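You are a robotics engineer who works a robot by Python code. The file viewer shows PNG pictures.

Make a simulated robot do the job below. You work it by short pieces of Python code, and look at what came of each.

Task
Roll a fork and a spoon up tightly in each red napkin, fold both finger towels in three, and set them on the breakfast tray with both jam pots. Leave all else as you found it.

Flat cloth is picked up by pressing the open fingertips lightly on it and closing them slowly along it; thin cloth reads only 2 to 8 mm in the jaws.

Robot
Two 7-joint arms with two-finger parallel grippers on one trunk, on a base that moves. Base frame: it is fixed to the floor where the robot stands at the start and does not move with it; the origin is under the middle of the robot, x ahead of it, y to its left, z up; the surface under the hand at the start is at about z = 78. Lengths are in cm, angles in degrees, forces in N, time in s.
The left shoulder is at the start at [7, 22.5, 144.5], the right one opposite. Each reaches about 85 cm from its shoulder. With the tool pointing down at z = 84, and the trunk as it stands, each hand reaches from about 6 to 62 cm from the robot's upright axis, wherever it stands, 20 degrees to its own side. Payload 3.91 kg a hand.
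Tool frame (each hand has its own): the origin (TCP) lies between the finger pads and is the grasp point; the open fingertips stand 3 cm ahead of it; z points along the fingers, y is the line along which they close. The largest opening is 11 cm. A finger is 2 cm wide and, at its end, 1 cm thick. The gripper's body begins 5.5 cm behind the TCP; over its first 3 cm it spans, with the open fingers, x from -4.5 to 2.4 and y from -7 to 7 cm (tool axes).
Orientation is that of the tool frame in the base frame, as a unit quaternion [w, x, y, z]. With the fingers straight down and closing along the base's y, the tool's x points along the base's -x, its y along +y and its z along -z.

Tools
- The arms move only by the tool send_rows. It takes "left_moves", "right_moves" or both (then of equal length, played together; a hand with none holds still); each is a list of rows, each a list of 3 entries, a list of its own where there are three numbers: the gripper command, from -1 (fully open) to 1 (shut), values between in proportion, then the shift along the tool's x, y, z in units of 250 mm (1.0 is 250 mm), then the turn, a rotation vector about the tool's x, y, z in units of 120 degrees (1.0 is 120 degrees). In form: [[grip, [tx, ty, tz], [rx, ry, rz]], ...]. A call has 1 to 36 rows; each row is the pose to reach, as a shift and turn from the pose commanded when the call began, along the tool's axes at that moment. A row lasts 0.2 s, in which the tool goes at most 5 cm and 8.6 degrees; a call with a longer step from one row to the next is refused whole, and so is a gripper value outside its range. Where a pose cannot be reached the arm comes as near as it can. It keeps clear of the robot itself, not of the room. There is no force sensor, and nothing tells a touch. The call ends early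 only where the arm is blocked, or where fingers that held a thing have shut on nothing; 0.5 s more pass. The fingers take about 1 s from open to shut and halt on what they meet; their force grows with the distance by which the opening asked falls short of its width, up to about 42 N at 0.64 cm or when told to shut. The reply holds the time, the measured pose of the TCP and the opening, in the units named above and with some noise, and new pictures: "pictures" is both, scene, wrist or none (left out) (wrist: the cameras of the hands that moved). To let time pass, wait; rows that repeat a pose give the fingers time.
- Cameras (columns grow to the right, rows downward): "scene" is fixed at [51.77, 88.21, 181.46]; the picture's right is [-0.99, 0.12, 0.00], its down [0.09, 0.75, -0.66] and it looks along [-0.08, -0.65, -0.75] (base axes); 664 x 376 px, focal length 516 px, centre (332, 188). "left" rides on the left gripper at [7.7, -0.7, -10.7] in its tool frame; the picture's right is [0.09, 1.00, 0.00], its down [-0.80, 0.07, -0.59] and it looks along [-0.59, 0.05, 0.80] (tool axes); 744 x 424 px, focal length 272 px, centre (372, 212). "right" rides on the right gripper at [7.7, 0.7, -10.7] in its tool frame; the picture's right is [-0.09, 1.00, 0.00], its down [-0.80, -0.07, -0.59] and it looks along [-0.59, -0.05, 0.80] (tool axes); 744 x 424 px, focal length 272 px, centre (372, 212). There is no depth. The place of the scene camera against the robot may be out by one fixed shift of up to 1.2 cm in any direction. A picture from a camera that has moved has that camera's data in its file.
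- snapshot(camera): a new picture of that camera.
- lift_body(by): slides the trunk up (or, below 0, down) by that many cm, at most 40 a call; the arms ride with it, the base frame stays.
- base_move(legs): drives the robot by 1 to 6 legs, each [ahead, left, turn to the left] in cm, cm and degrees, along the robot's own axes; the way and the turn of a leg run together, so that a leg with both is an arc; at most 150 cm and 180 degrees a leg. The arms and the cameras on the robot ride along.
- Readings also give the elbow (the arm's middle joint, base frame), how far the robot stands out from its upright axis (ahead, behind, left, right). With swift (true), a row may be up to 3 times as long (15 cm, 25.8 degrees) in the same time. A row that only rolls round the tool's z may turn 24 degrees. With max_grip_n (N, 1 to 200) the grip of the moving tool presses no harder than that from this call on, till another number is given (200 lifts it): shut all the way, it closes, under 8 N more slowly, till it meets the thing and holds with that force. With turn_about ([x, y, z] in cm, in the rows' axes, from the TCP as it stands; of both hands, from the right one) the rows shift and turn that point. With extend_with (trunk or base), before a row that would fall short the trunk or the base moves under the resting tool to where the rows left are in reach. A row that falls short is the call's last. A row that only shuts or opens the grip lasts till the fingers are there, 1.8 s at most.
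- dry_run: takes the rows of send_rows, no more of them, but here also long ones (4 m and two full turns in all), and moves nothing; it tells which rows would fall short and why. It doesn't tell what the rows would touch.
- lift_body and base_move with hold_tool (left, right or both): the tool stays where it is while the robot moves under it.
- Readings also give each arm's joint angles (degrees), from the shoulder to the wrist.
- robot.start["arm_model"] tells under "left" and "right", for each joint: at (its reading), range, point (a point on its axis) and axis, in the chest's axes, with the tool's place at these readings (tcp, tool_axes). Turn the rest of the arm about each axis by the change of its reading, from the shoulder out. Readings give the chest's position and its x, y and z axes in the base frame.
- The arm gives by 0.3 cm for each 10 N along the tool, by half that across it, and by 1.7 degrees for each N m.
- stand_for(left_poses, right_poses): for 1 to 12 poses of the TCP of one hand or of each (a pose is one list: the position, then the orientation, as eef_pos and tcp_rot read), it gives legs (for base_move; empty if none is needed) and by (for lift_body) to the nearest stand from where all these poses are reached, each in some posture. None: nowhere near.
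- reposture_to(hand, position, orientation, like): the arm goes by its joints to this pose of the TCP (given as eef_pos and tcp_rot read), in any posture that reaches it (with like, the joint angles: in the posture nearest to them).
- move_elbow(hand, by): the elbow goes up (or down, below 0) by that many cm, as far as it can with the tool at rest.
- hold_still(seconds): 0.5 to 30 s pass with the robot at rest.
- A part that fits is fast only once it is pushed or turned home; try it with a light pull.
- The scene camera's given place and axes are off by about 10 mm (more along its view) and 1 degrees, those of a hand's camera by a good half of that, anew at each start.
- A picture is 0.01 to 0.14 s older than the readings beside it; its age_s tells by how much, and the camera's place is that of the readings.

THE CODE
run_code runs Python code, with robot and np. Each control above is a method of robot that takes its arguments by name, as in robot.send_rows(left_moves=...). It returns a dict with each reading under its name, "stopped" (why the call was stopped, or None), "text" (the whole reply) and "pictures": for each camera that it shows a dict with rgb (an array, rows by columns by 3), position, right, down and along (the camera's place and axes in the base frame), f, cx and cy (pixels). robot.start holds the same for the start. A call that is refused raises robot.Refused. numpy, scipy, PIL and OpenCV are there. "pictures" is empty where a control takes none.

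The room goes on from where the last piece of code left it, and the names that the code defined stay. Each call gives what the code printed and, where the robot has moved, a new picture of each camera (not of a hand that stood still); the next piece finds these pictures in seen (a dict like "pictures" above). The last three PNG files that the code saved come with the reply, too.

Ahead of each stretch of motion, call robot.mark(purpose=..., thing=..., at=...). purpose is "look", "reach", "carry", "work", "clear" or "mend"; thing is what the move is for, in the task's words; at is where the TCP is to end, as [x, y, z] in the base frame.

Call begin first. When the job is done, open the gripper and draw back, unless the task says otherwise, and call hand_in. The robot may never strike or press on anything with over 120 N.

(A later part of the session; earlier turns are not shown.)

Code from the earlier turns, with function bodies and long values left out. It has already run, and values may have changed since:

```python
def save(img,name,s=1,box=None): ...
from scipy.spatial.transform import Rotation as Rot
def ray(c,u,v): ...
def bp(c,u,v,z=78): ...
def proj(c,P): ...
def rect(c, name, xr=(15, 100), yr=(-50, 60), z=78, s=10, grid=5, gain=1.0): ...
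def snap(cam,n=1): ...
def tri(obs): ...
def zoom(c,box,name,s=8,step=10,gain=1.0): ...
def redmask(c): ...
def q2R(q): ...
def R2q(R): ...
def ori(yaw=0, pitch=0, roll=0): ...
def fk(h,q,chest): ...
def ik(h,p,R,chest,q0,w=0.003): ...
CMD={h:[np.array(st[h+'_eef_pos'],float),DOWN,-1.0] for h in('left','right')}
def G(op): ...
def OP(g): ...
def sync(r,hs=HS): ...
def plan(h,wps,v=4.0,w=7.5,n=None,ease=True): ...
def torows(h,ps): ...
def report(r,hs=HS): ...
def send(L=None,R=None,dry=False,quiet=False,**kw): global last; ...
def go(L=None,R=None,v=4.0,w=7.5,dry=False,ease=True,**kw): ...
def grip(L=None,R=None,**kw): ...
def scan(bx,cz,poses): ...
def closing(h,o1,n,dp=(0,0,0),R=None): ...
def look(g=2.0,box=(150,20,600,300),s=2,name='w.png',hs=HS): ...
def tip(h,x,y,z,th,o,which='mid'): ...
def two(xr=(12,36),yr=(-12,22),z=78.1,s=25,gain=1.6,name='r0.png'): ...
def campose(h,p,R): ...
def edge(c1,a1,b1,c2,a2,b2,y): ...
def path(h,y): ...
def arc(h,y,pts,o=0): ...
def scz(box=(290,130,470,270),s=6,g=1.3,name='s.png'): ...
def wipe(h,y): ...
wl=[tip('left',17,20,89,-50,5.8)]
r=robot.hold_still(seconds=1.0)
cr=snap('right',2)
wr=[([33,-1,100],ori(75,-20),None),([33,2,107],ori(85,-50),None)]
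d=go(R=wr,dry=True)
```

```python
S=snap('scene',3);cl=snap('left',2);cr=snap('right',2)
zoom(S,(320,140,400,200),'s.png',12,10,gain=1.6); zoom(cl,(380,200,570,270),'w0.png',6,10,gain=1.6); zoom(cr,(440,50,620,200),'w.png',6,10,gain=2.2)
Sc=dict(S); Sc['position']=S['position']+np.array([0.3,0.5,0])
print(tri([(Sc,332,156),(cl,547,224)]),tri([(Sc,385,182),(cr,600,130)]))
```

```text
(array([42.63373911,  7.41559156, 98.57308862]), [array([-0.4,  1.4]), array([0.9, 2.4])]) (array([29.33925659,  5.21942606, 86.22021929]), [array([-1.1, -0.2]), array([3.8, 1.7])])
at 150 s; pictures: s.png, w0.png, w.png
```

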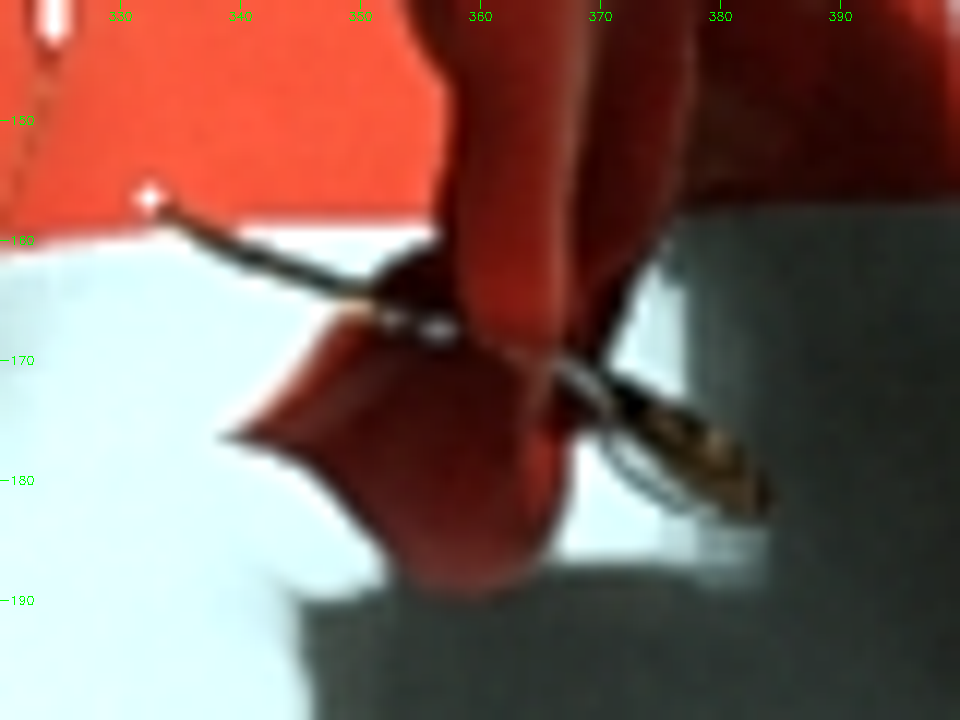

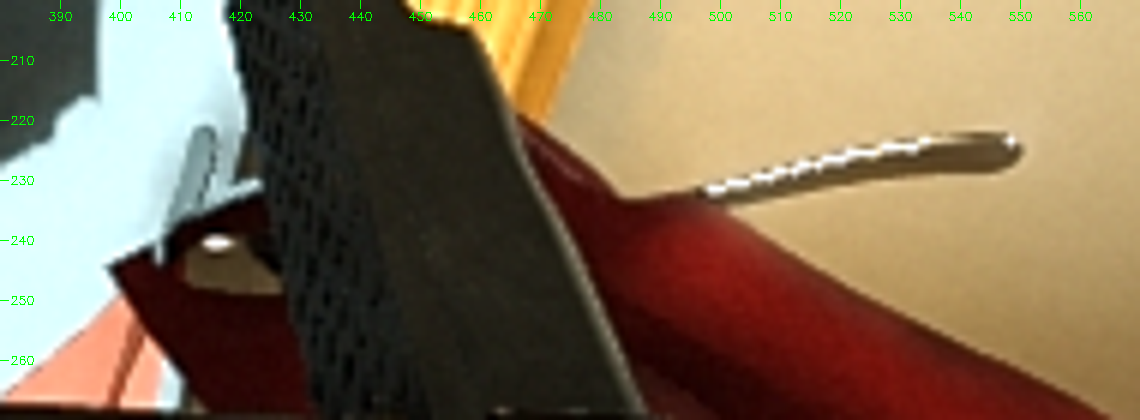

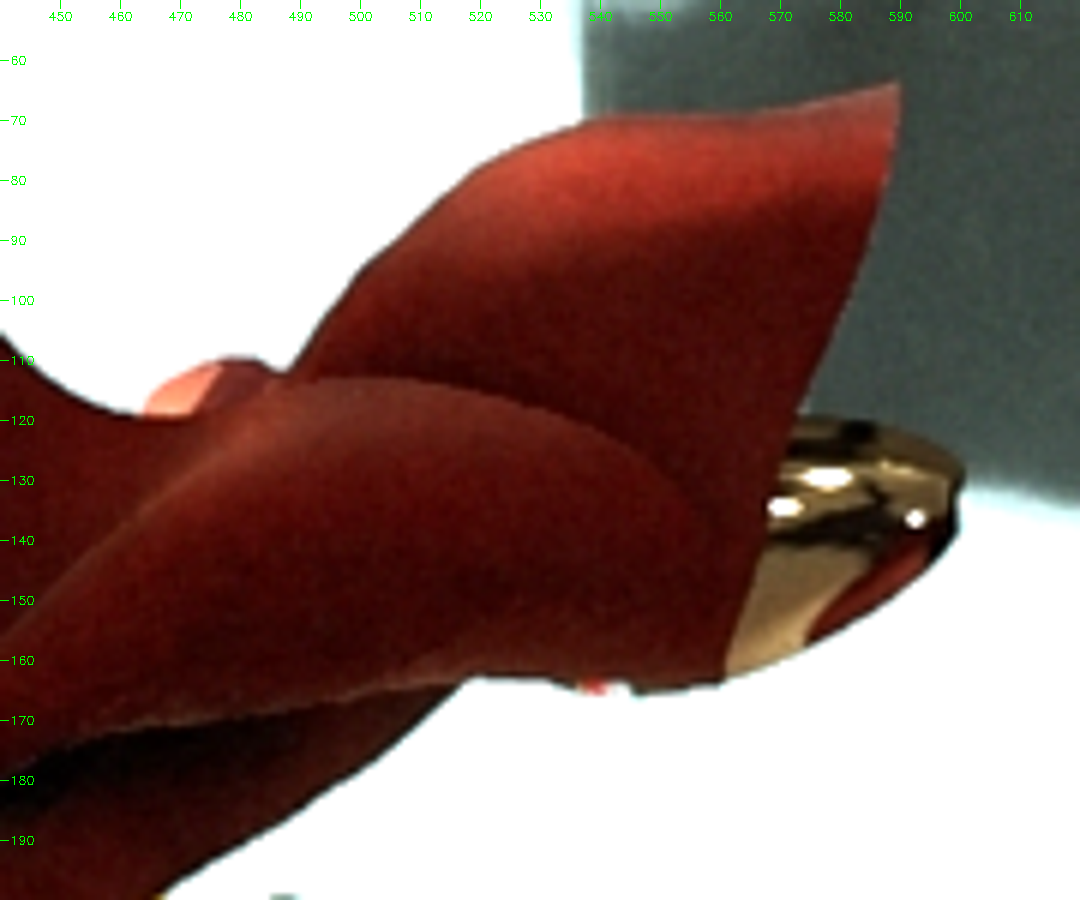

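```python
robot.mark(purpose='mend',thing='spoon',at=[44,4,92])
wr=[([35,2.5,99.3],ori(85,-48),None),([39.5,3,94.8],ori(85,-44),None),([44.5,3.5,92.2],ori(85,-40),None)]
d=go(R=wr,dry=True)
if 'every' in d['text']:
    go(R=wr,v=1.8)
    look(1.7,box=(200,0,744,300),s=1.8); S=scz((280,120,410,230),7,g=1.5);
```

```text
dry 7 every row is in reach
right pos [44.43, 3.48, 92.27] err [-0.07 -0.02  0.07] [ 0.1 -0.2 -0.1] open 0.41 q [65, 13, -122, 86, -28, -59, 62] elb [31.4, -22.5, 130.9]
t 152.6 chest [-1.69, 5.12, 144.33] base [-1.84, 5.0, 0.2]
at 153 s; pictures: scene, right, w.png, s.png
```

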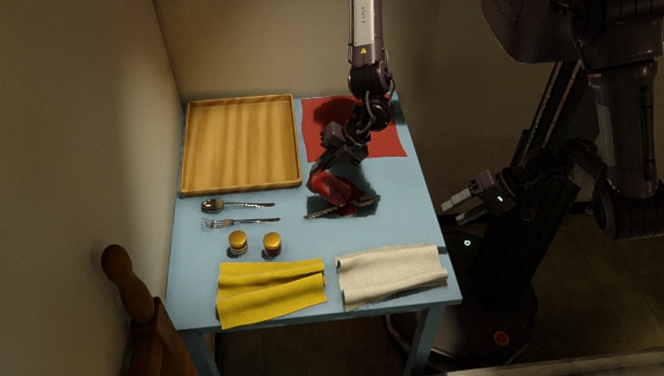

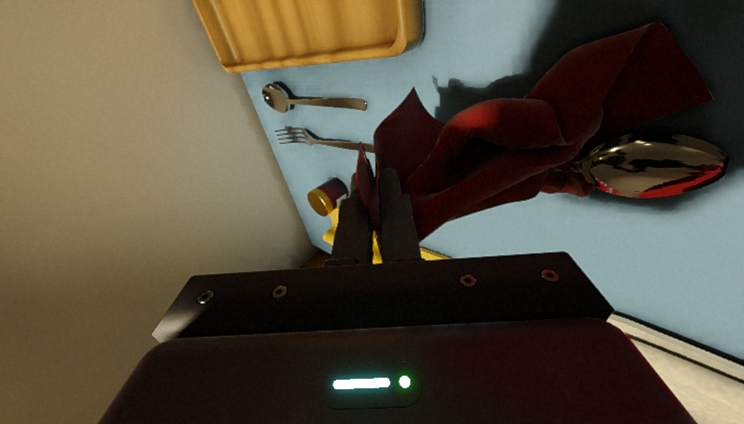

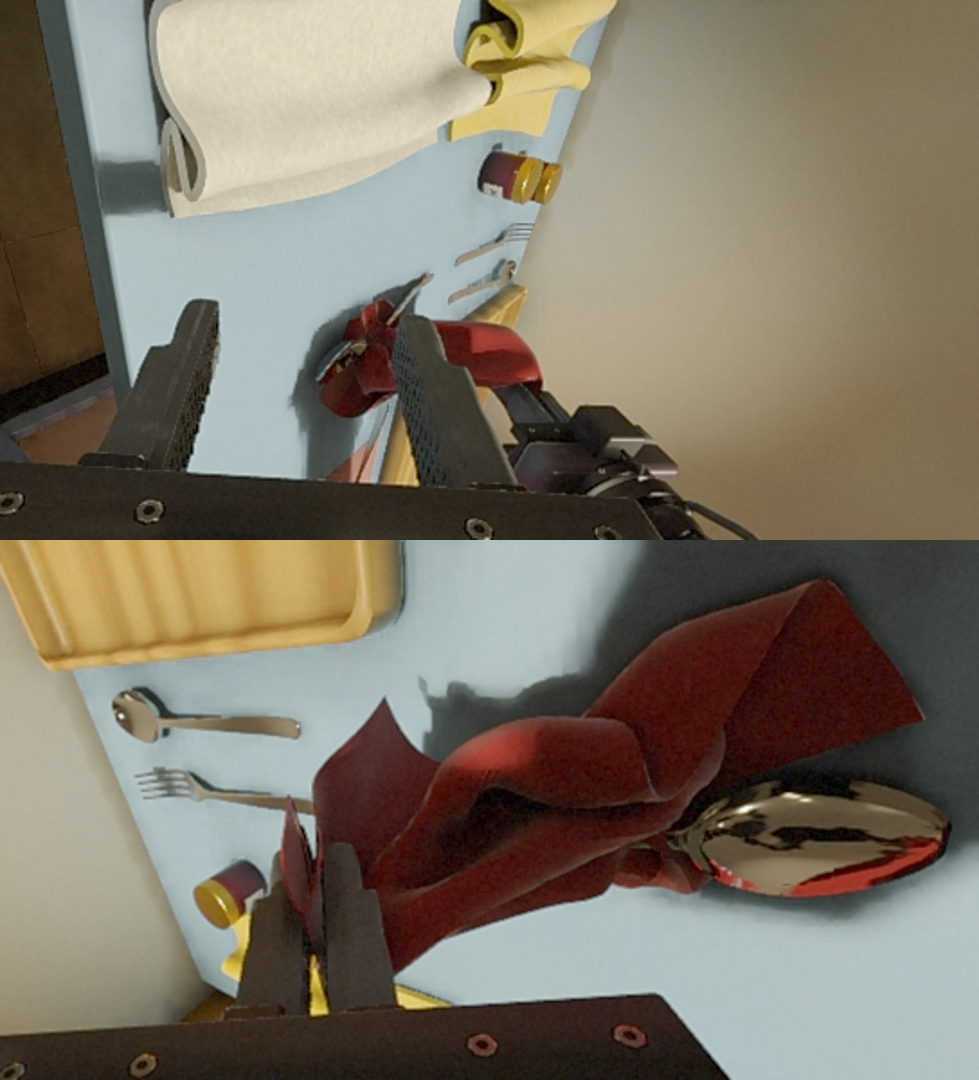

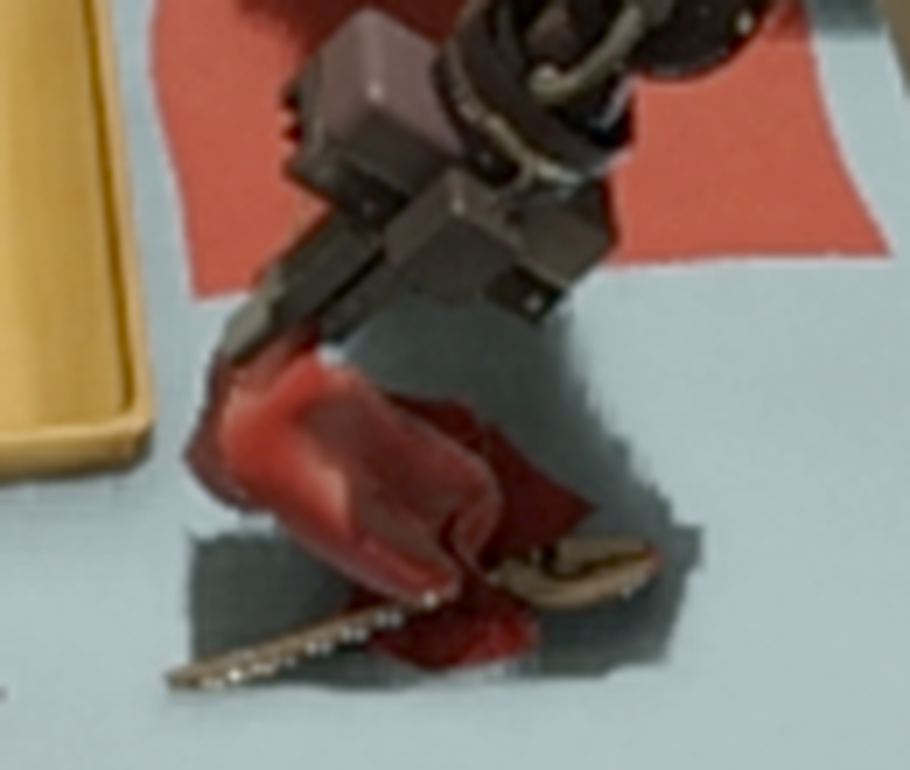

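```python
cr=snap('right',2);cl=snap('left',2)
Sc=dict(S); Sc['position']=S['position']+np.array([0.3,0.5,0])
print(tri([(Sc,374.5,199.5),(cr,728,160)]),tri([(Sc,351,202.5),(cr,588,167)]),tri([(Sc,304,217),(cl,440,153)]))
for z in (79,79.5): print(np.round(bp(cr,728,160,z),1),np.round(bp(cr,588,167,z),1),np.round(bp(cr,660,134,z),1),np.round(bp(cr,660,198,z),1))
wr=[([47,0.5,88.5],ori(85,-18,30),None)]
wl=[([24,12,88],ori(-30,-35),5.5),([33,6.3,85],ori(10,-25),5.5)]
go(L=wl,R=wr,dry=True)
```

```text
(array([31.54803707,  5.03415163, 79.33943889]), [array([-1.2,  0.3]), array([10. ,  1.6])]) (array([37.38635173,  5.99599889, 80.22400838]), [array([0.5, 0. ]), array([-2.1, -0.6])]) (array([49.73457918,  8.27295885, 78.7514669 ]), [array([0. , 0.5]), array([0.2, 0.7])])
[31.8  5.2 79. ] [37.3  6.7 79. ] [34.7  4.1 79. ] [33.4  8.  79. ]
[31.9  4.9 79.5] [37.3  6.4 79.5] [34.7  3.9 79.5] [33.5  7.7 79.5]
dry 15 every row is in reach
at 153 s; pictures: scene
```

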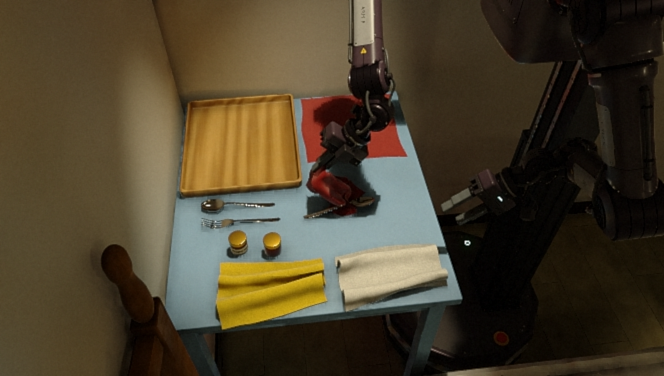

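```python
def oriy(yaw,pitch=0,roll=0):  # tilt first, then yaw
    return Rot.from_euler('z',yaw,degrees=True)*ori(0,pitch,roll)
def at(p,R,o): return (np.array(p,float)-3*R.apply([0,0,1]),R,o)
robot.mark(purpose='mend',thing='spoon',at=[33.5,5.5,84])
Rb=oriy(11,-22)
wr=[([47,0.5,88.5],ori(85,-18,30),None)]
wl=[([24,12,88],ori(-30,-35),5.2),at([34.3,5.7,82],Rb,5.2)]
d=go(L=wl,R=wr,dry=True)
if 'every' in d['text']:
    go(L=wl,R=wr,v=3)
    look(1.8,box=(200,0,744,300),s=1.8); rect(snap('left',2),'r0.png',(26,54),(-6,16),z=79.2,s=30,grid=2,gain=2);
```

```text
dry 15 every row is in reach
left pos [33.26, 5.49, 84.84] err [0.06 0.   0.06] [ 0.1 -0.2 -0.2] open 5.17 q [-8, 0, -50, 79, 45, -53, 19] elb [2.3, 26.1, 114.4]
right pos [46.97, 0.46, 88.58] err [-0.03 -0.04  0.08] [-0.1 -0.1 -0. ] open 0.4 q [64, 27, -122, 77, -8, -8, 54] elb [29.3, -29.5, 131.3]
t 157.0 chest [-1.58, 4.92, 144.31] base [-1.84, 5.0, 0.2]
at 157 s; pictures: scene, right, left, w.png, r0.png
```

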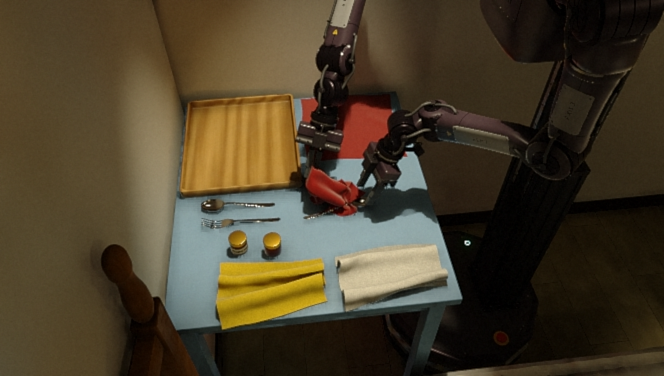

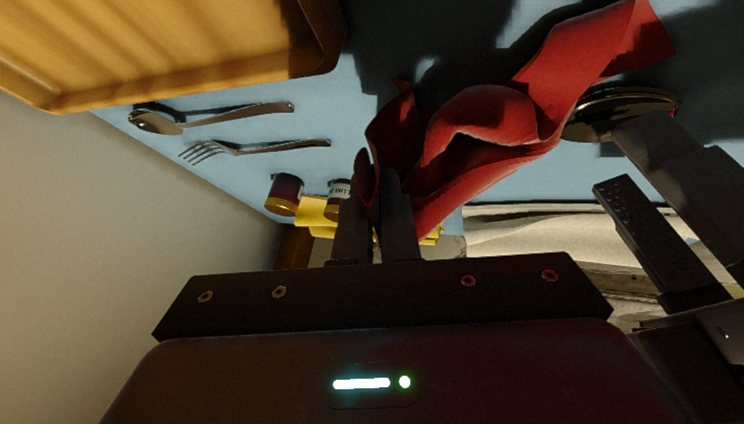

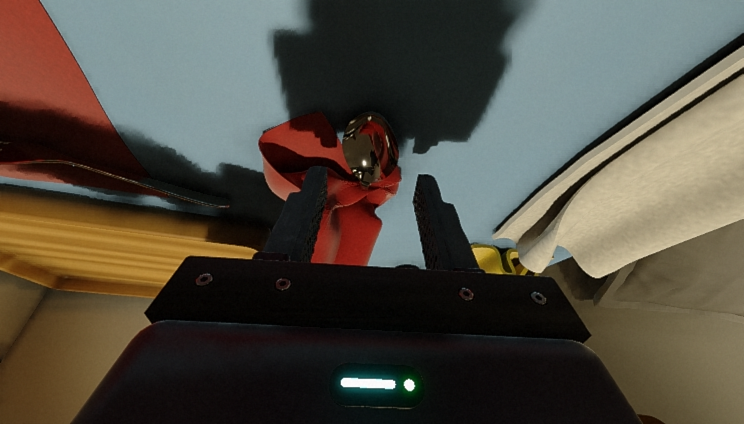

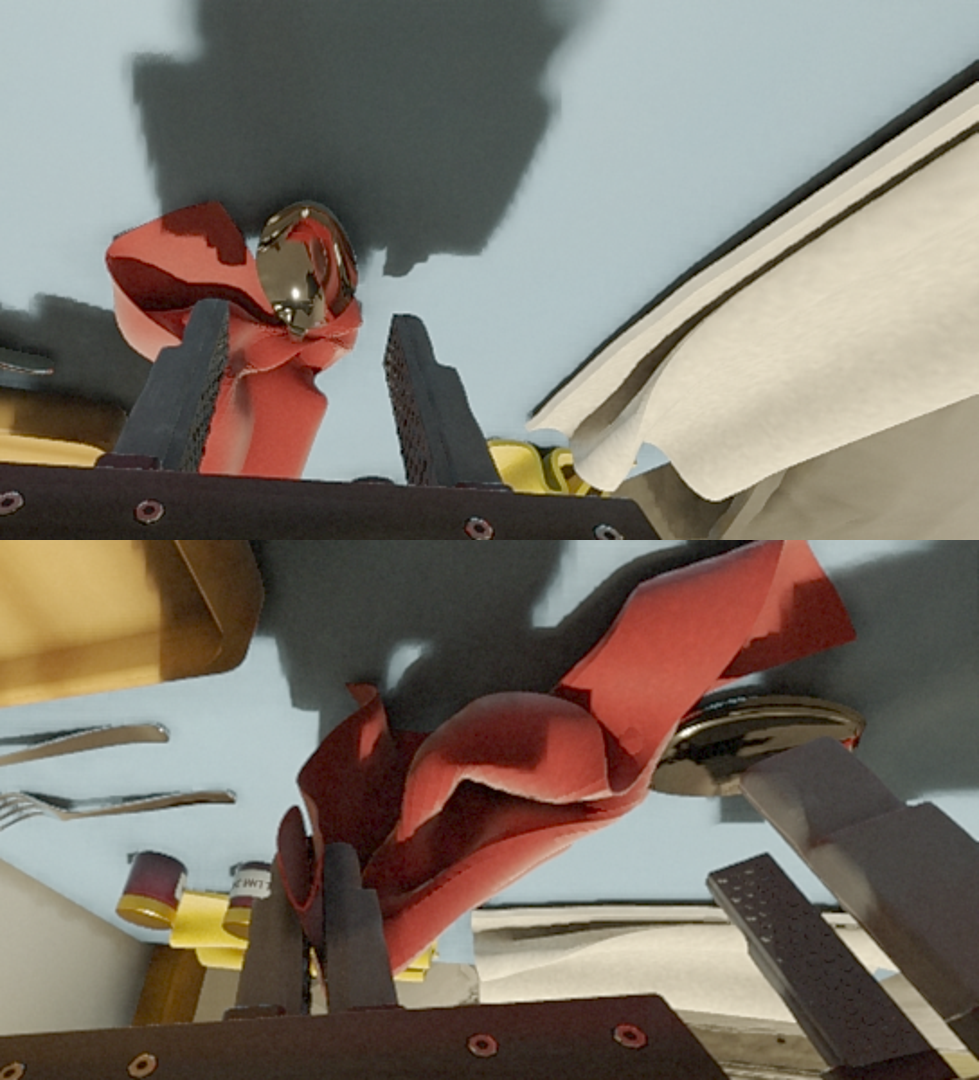

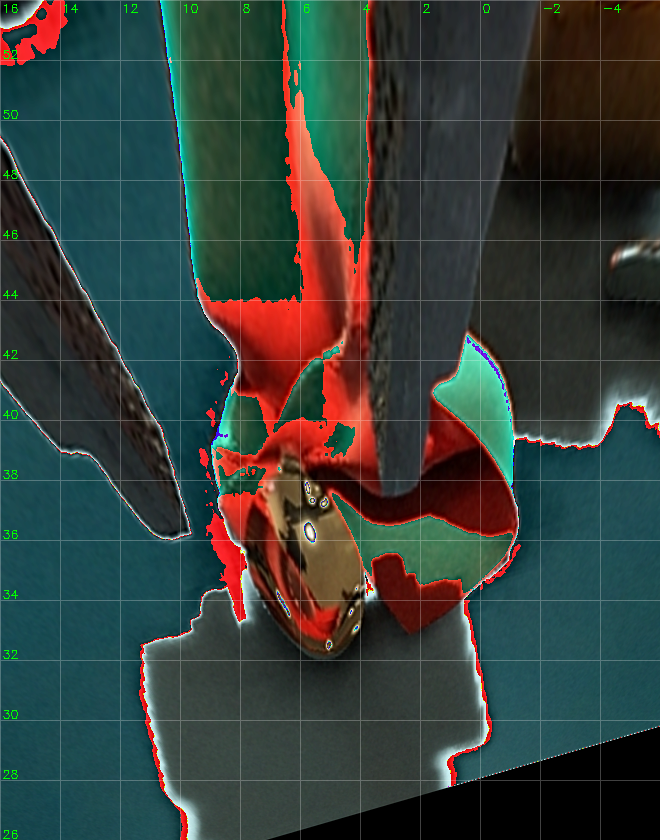

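```python
robot.mark(purpose='mend',thing='spoon',at=[34,5.6,81.7])
go(L=[at([35.1,5.8,78.9],Rb,4.9)],v=1.3,quiet=True)
r=grip(L=0,max_grip_n=15)
look(1.8,box=(200,0,744,300),s=1.8)
```

```text
left pos [34.12, 5.52, 82.18] err [ 0.12 -0.07  0.5 ] [-0.6 -0.3 -0. ] open 0.43 q [-7, -2, -47, 72, 39, -48, 23] elb [2.9, 24.9, 114.5]
t 162.6 chest [-1.71, 4.91, 144.33] base [-1.84, 5.0, 0.2]
at 163 s; pictures: scene, left, w.png
```

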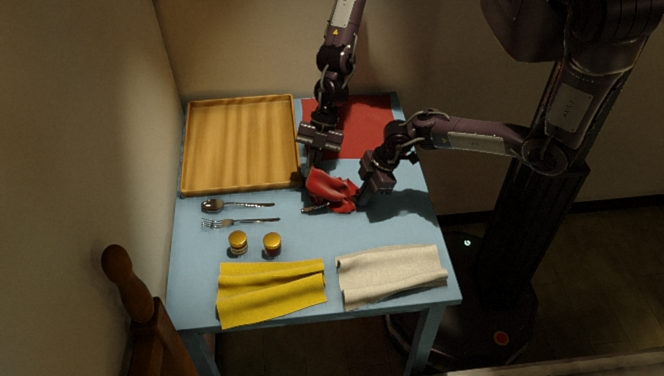

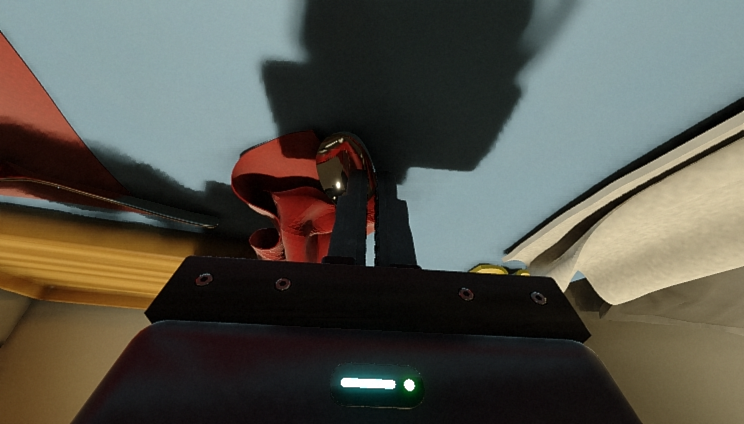

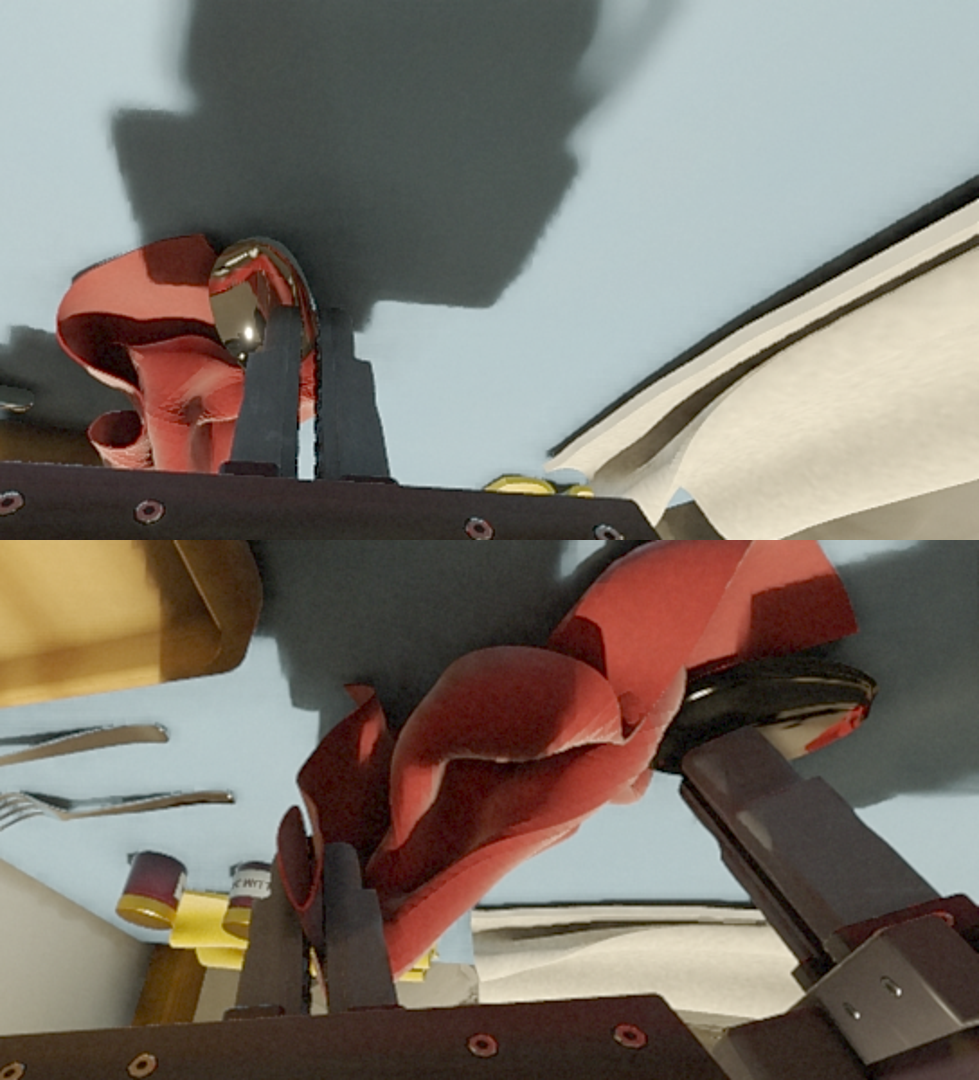

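```python
robot.mark(purpose='mend',thing='red napkin',at=[52,4.5,89.5])
CMDl=CMD['left']
wr=[at([54.3,6,86.8],ori(85,-35,15),None)]
wl=[(CMD['left'][0]+[0,0,0.25],None,None)]
d=go(L=wl,R=wr,dry=True)
if 'every' in d['text']:
    go(L=wl,R=wr,v=1.0)
    look(1.8,box=(200,0,744,300),s=1.8); S=scz((260,120,410,240),6,g=1.5);
```

```text
dry 5 every row is in reach
left pos [34.23, 5.58, 82.21] err [ 0.23 -0.01  0.28] [-0.1 -0.4  0.3] open 0.47 q [-6, -2, -47, 72, 40, -49, 23] elb [3.0, 24.8, 114.4]
right pos [52.44, 5.33, 89.14] err [-0.14 -0.03 -0.03] [-0.3  0.   0.2] open 0.45 q [62, 12, -120, 67, -13, -33, 53] elb [30.8, -21.9, 129.6]
t 164.9 chest [-1.6, 4.96, 144.31] base [-1.84, 5.0, 0.2]
at 166 s; pictures: scene, right, w.png, s.png
```

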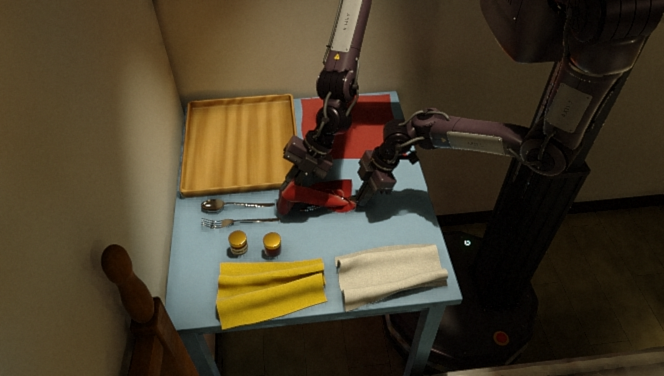

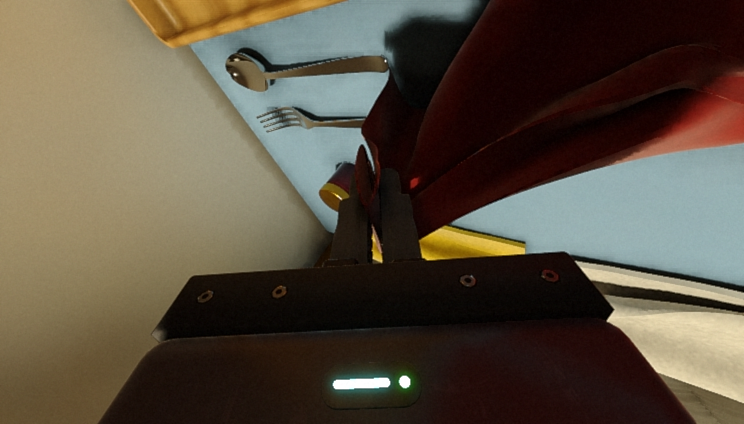

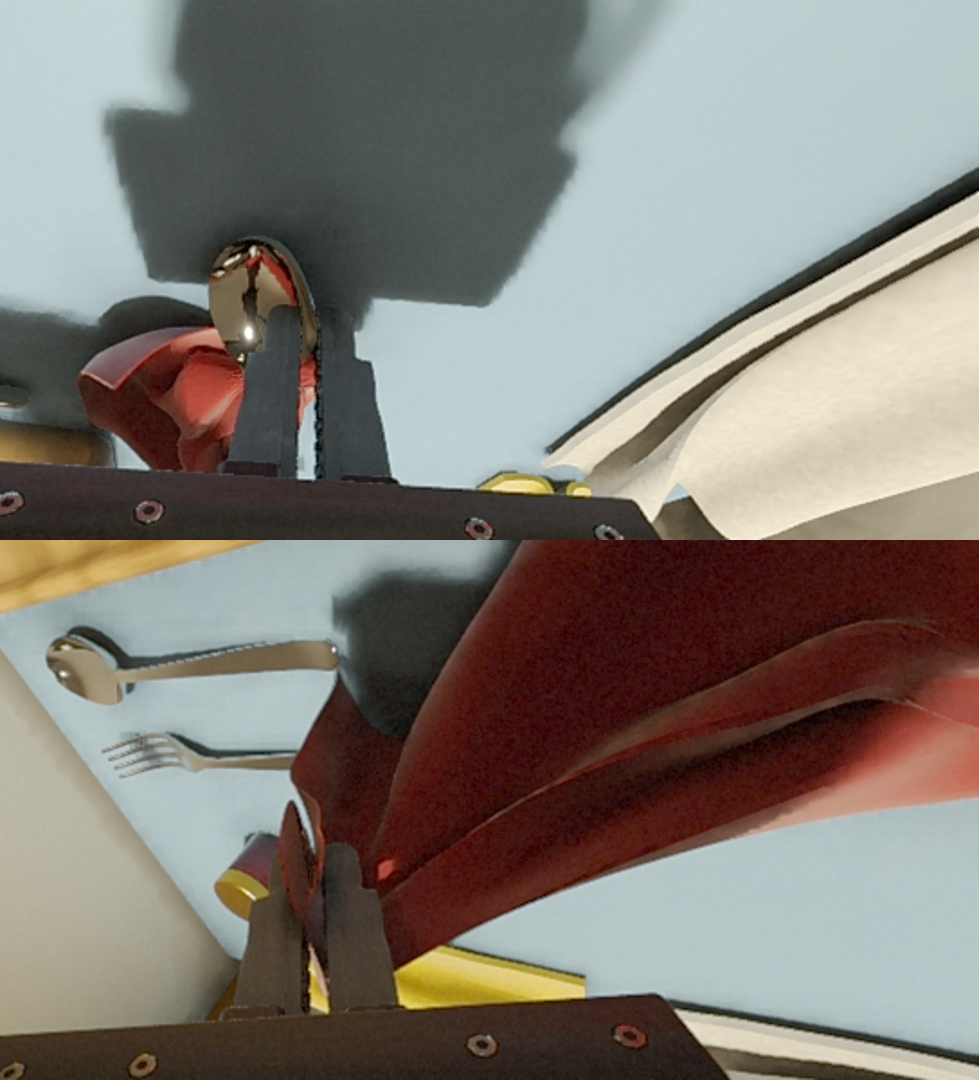

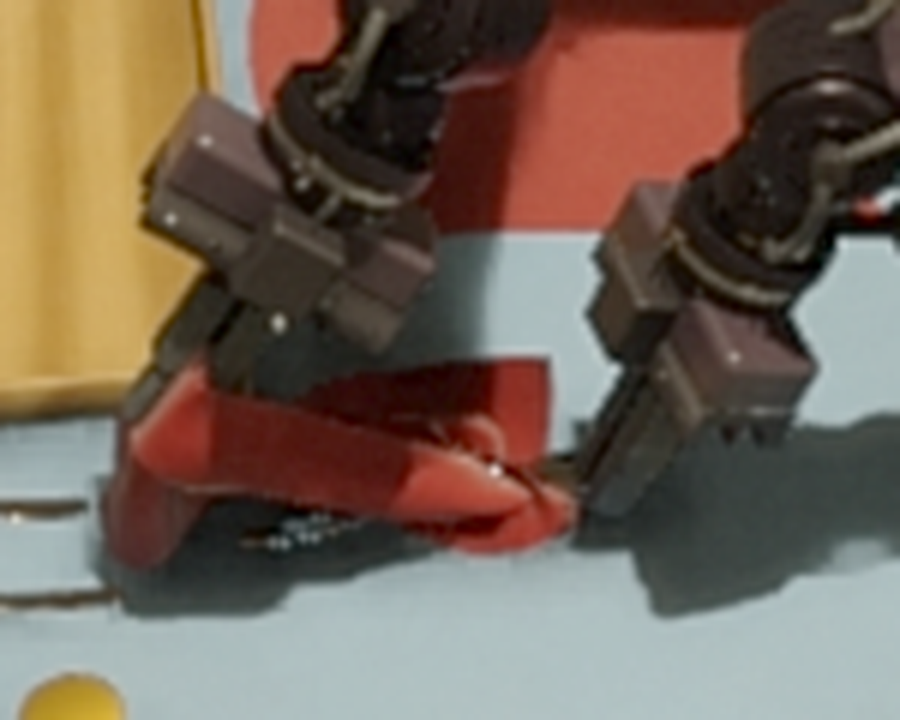

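```python
robot.mark(purpose='mend',thing='red napkin',at=[55.5,5.8,88.5])
wr=[at([57.5,6.6,86.0],ori(85,-40,12),None)]
d=go(R=wr,dry=True)
if 'every' in d['text']:
    r=go(R=wr,v=0.6); report(r,['left'])
    look(1.8,box=(200,0,744,300),s=1.8); S=scz((260,120,410,240),6,g=1.5);
```

```text
dry 2 every row is in reach
right pos [55.46, 6.11, 88.31] err [-0.11 -0.01  0.06] [ 0.  -0.1  0.2] open 0.43 q [60, 6, -121, 57, -10, -34, 51] elb [30.4, -18.8, 128.3]
t 167.9 chest [-1.59, 4.99, 144.31] base [-1.83, 5.0, 0.2]
left pos [34.25, 5.59, 82.23] err [0.25 0.   0.3 ] [-0.2 -0.4  0.4] open 0.47 q [-6, -2, -47, 72, 40, -49, 23] elb [3.0, 24.8, 114.4]
t 167.9 chest [-1.59, 4.99, 144.31] base [-1.83, 5.0, 0.2]
at 169 s; pictures: scene, right, w.png, s.png
```

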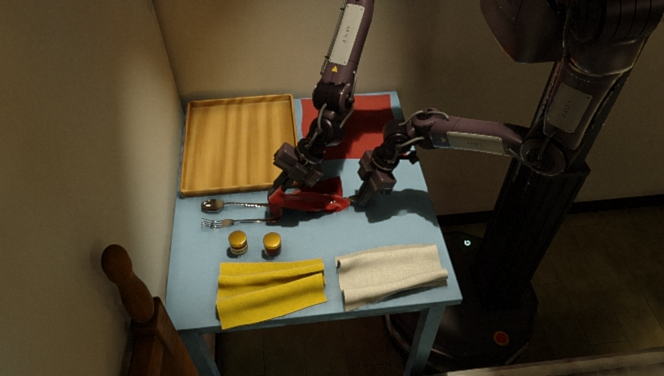

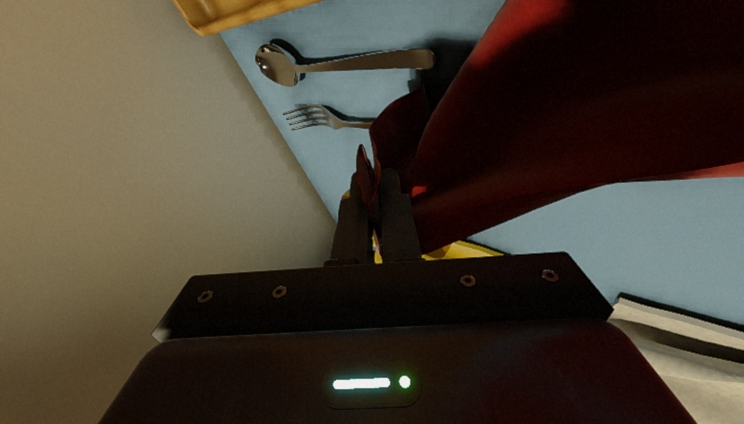

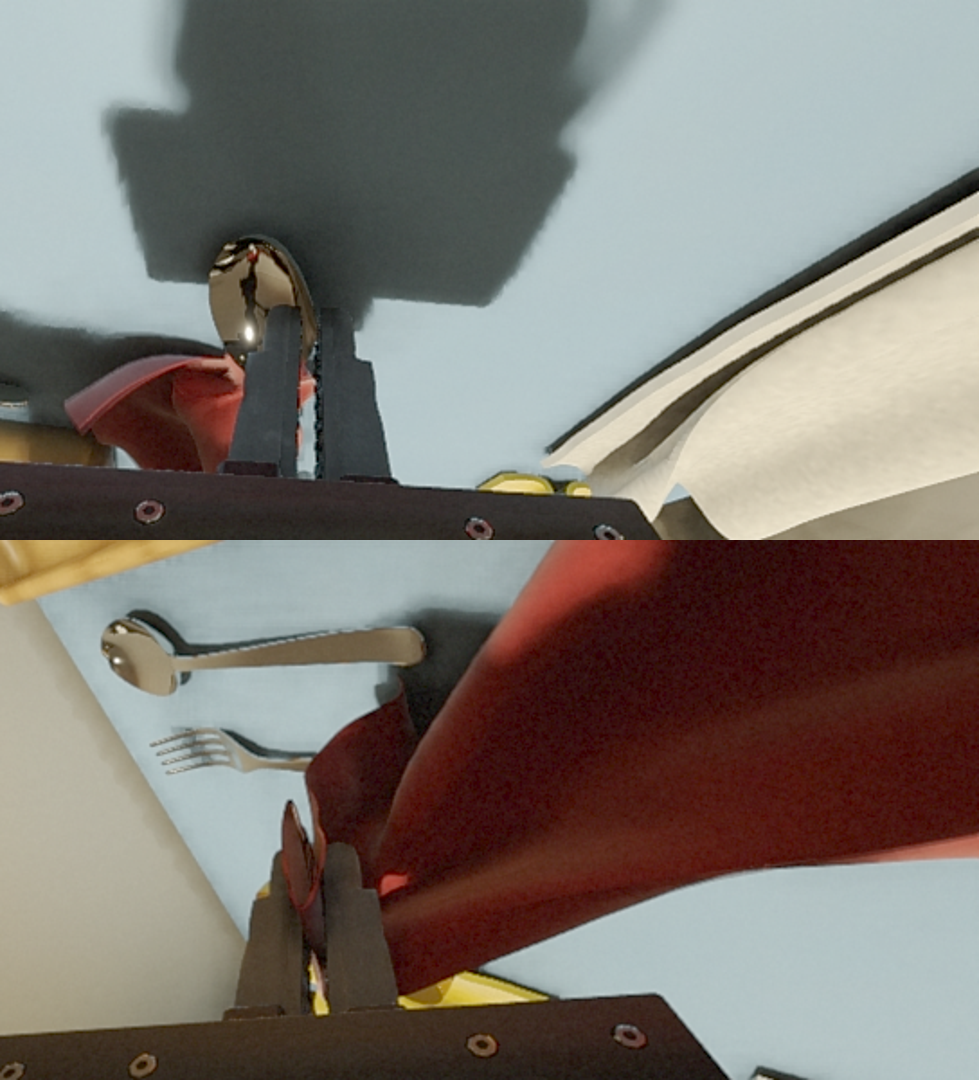

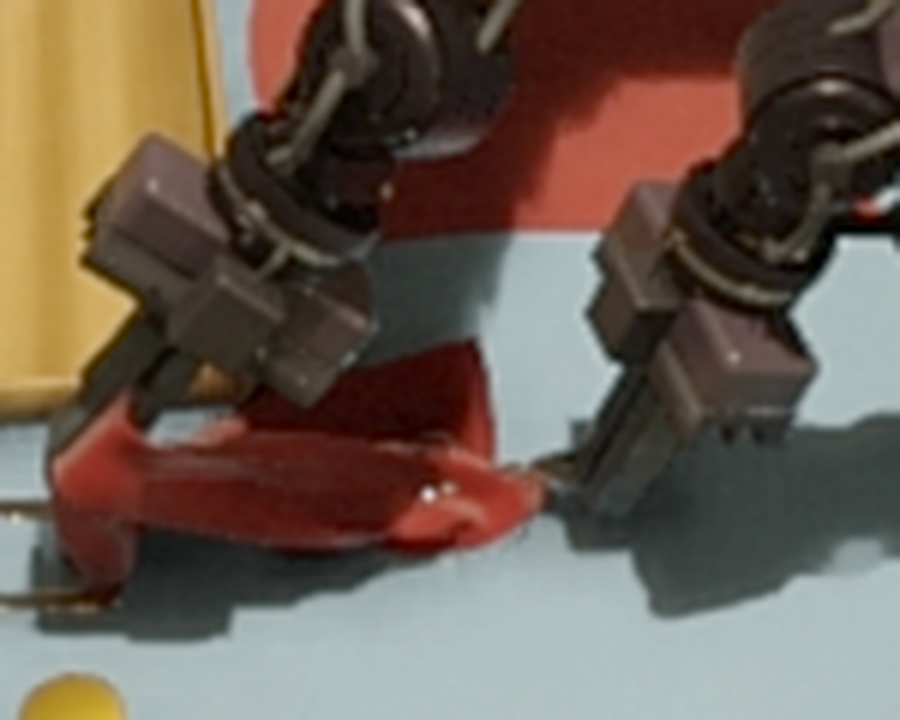

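```python
robot.mark(purpose='mend',thing='spoon',at=[25,4.6,82.7])
wr=[at([59.5,6.6,87.5],ori(85,-44,12),None)]
wl=[(CMD['left'][0]+[-1.0,-0.1,0.55],None,None),(CMD['left'][0]+[-9,-1.0,0.75],None,None)]
d=go(L=wl,R=wr,dry=True)
if 'every' in d['text']:
    r=go(L=wl,R=wr,v=0.9)
    look(1.8,box=(200,0,744,300),s=1.8); S=scz((260,120,410,240),6,g=1.5);
```

```text
dry 4 every row is in reach
left pos [25.33, 4.68, 82.93] err [0.33 0.09 0.25] [-0.2 -0.5  0.1] open 0.25 q [-15, 2, -56, 79, 50, -46, 22] elb [-1.9, 26.8, 115.1]
right pos [57.26, 6.24, 89.66] err [-0.16  0.09  0.05] [-0.1  0.1  0.1] open 0.43 q [61, 5, -122, 55, -8, -35, 52] elb [30.7, -18.2, 128.8]
t 171.8 chest [-1.62, 5.0, 144.35] base [-1.83, 5.0, 0.2]
at 172 s; pictures: scene, right, left, w.png, s.png
```

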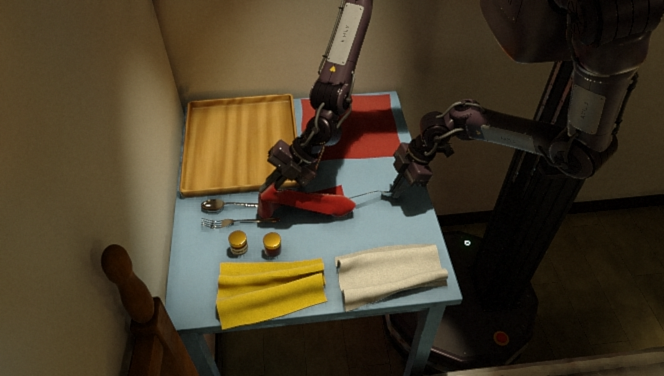

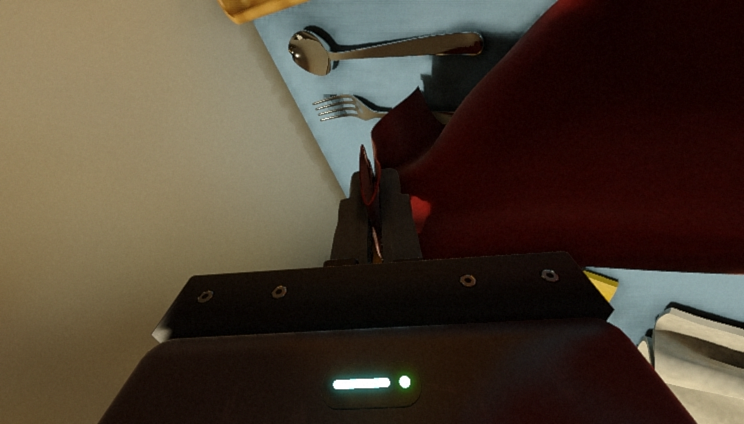

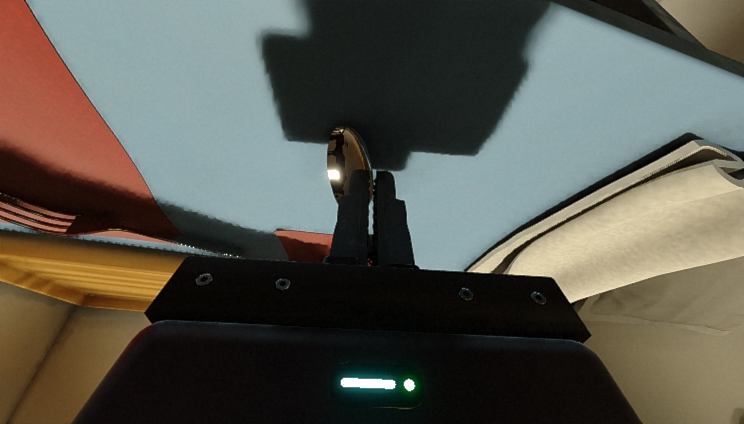

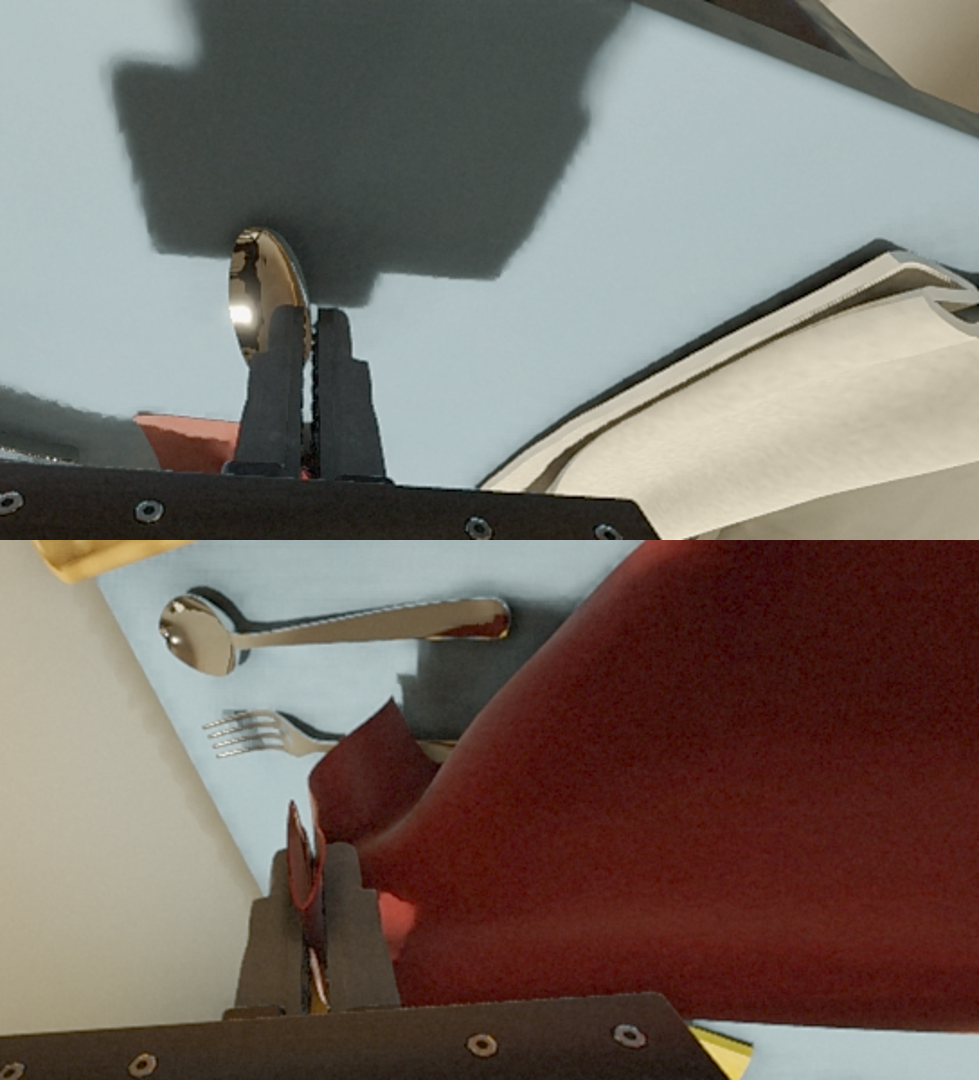

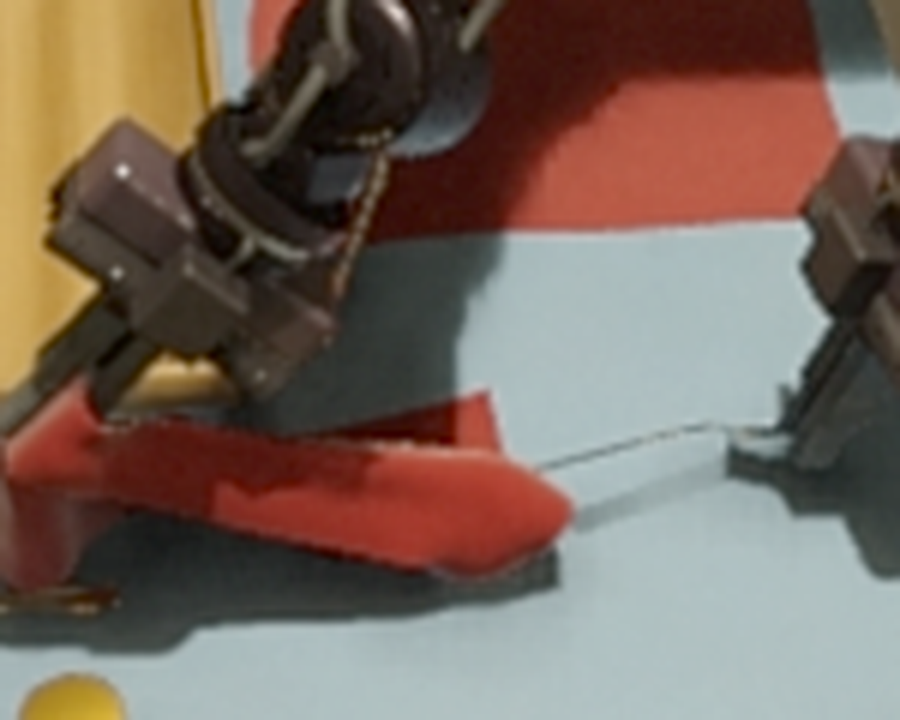

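```python
robot.mark(purpose='mend',thing='red napkin',at=[60,6,92])
wr=[at([62.3,6.6,90],ori(85,-50,12),None)]
wl=[(CMD['left'][0]+[-2.5,-0.2,0.2],None,None)]
d=go(L=wl,R=wr,dry=True)
if 'every' in d['text']:
    r=go(L=wl,R=wr,v=0.9)
    look(1.8,box=(200,0,744,300),s=1.8); S=scz((250,120,430,240),6,g=1.5);
```

```text
dry 2 every row is in reach
left pos [22.59, 4.46, 83.02] err [0.09 0.07 0.14] [-0.3 -0.  -0.1] open 0.25 q [-18, 2, -58, 81, 52, -45, 21] elb [-3.2, 27.1, 115.4]
right pos [59.88, 6.15, 92.0] err [-0.12 -0.05  0.11] [-0.2  0.1 -0.1] open 0.4 q [62, 4, -123, 54, -4, -38, 50] elb [31.1, -17.9, 129.4]
t 174.6 chest [-1.61, 4.99, 144.35] base [-1.83, 5.0, 0.2]
at 175 s; pictures: scene, right, left, w.png, s.png
```

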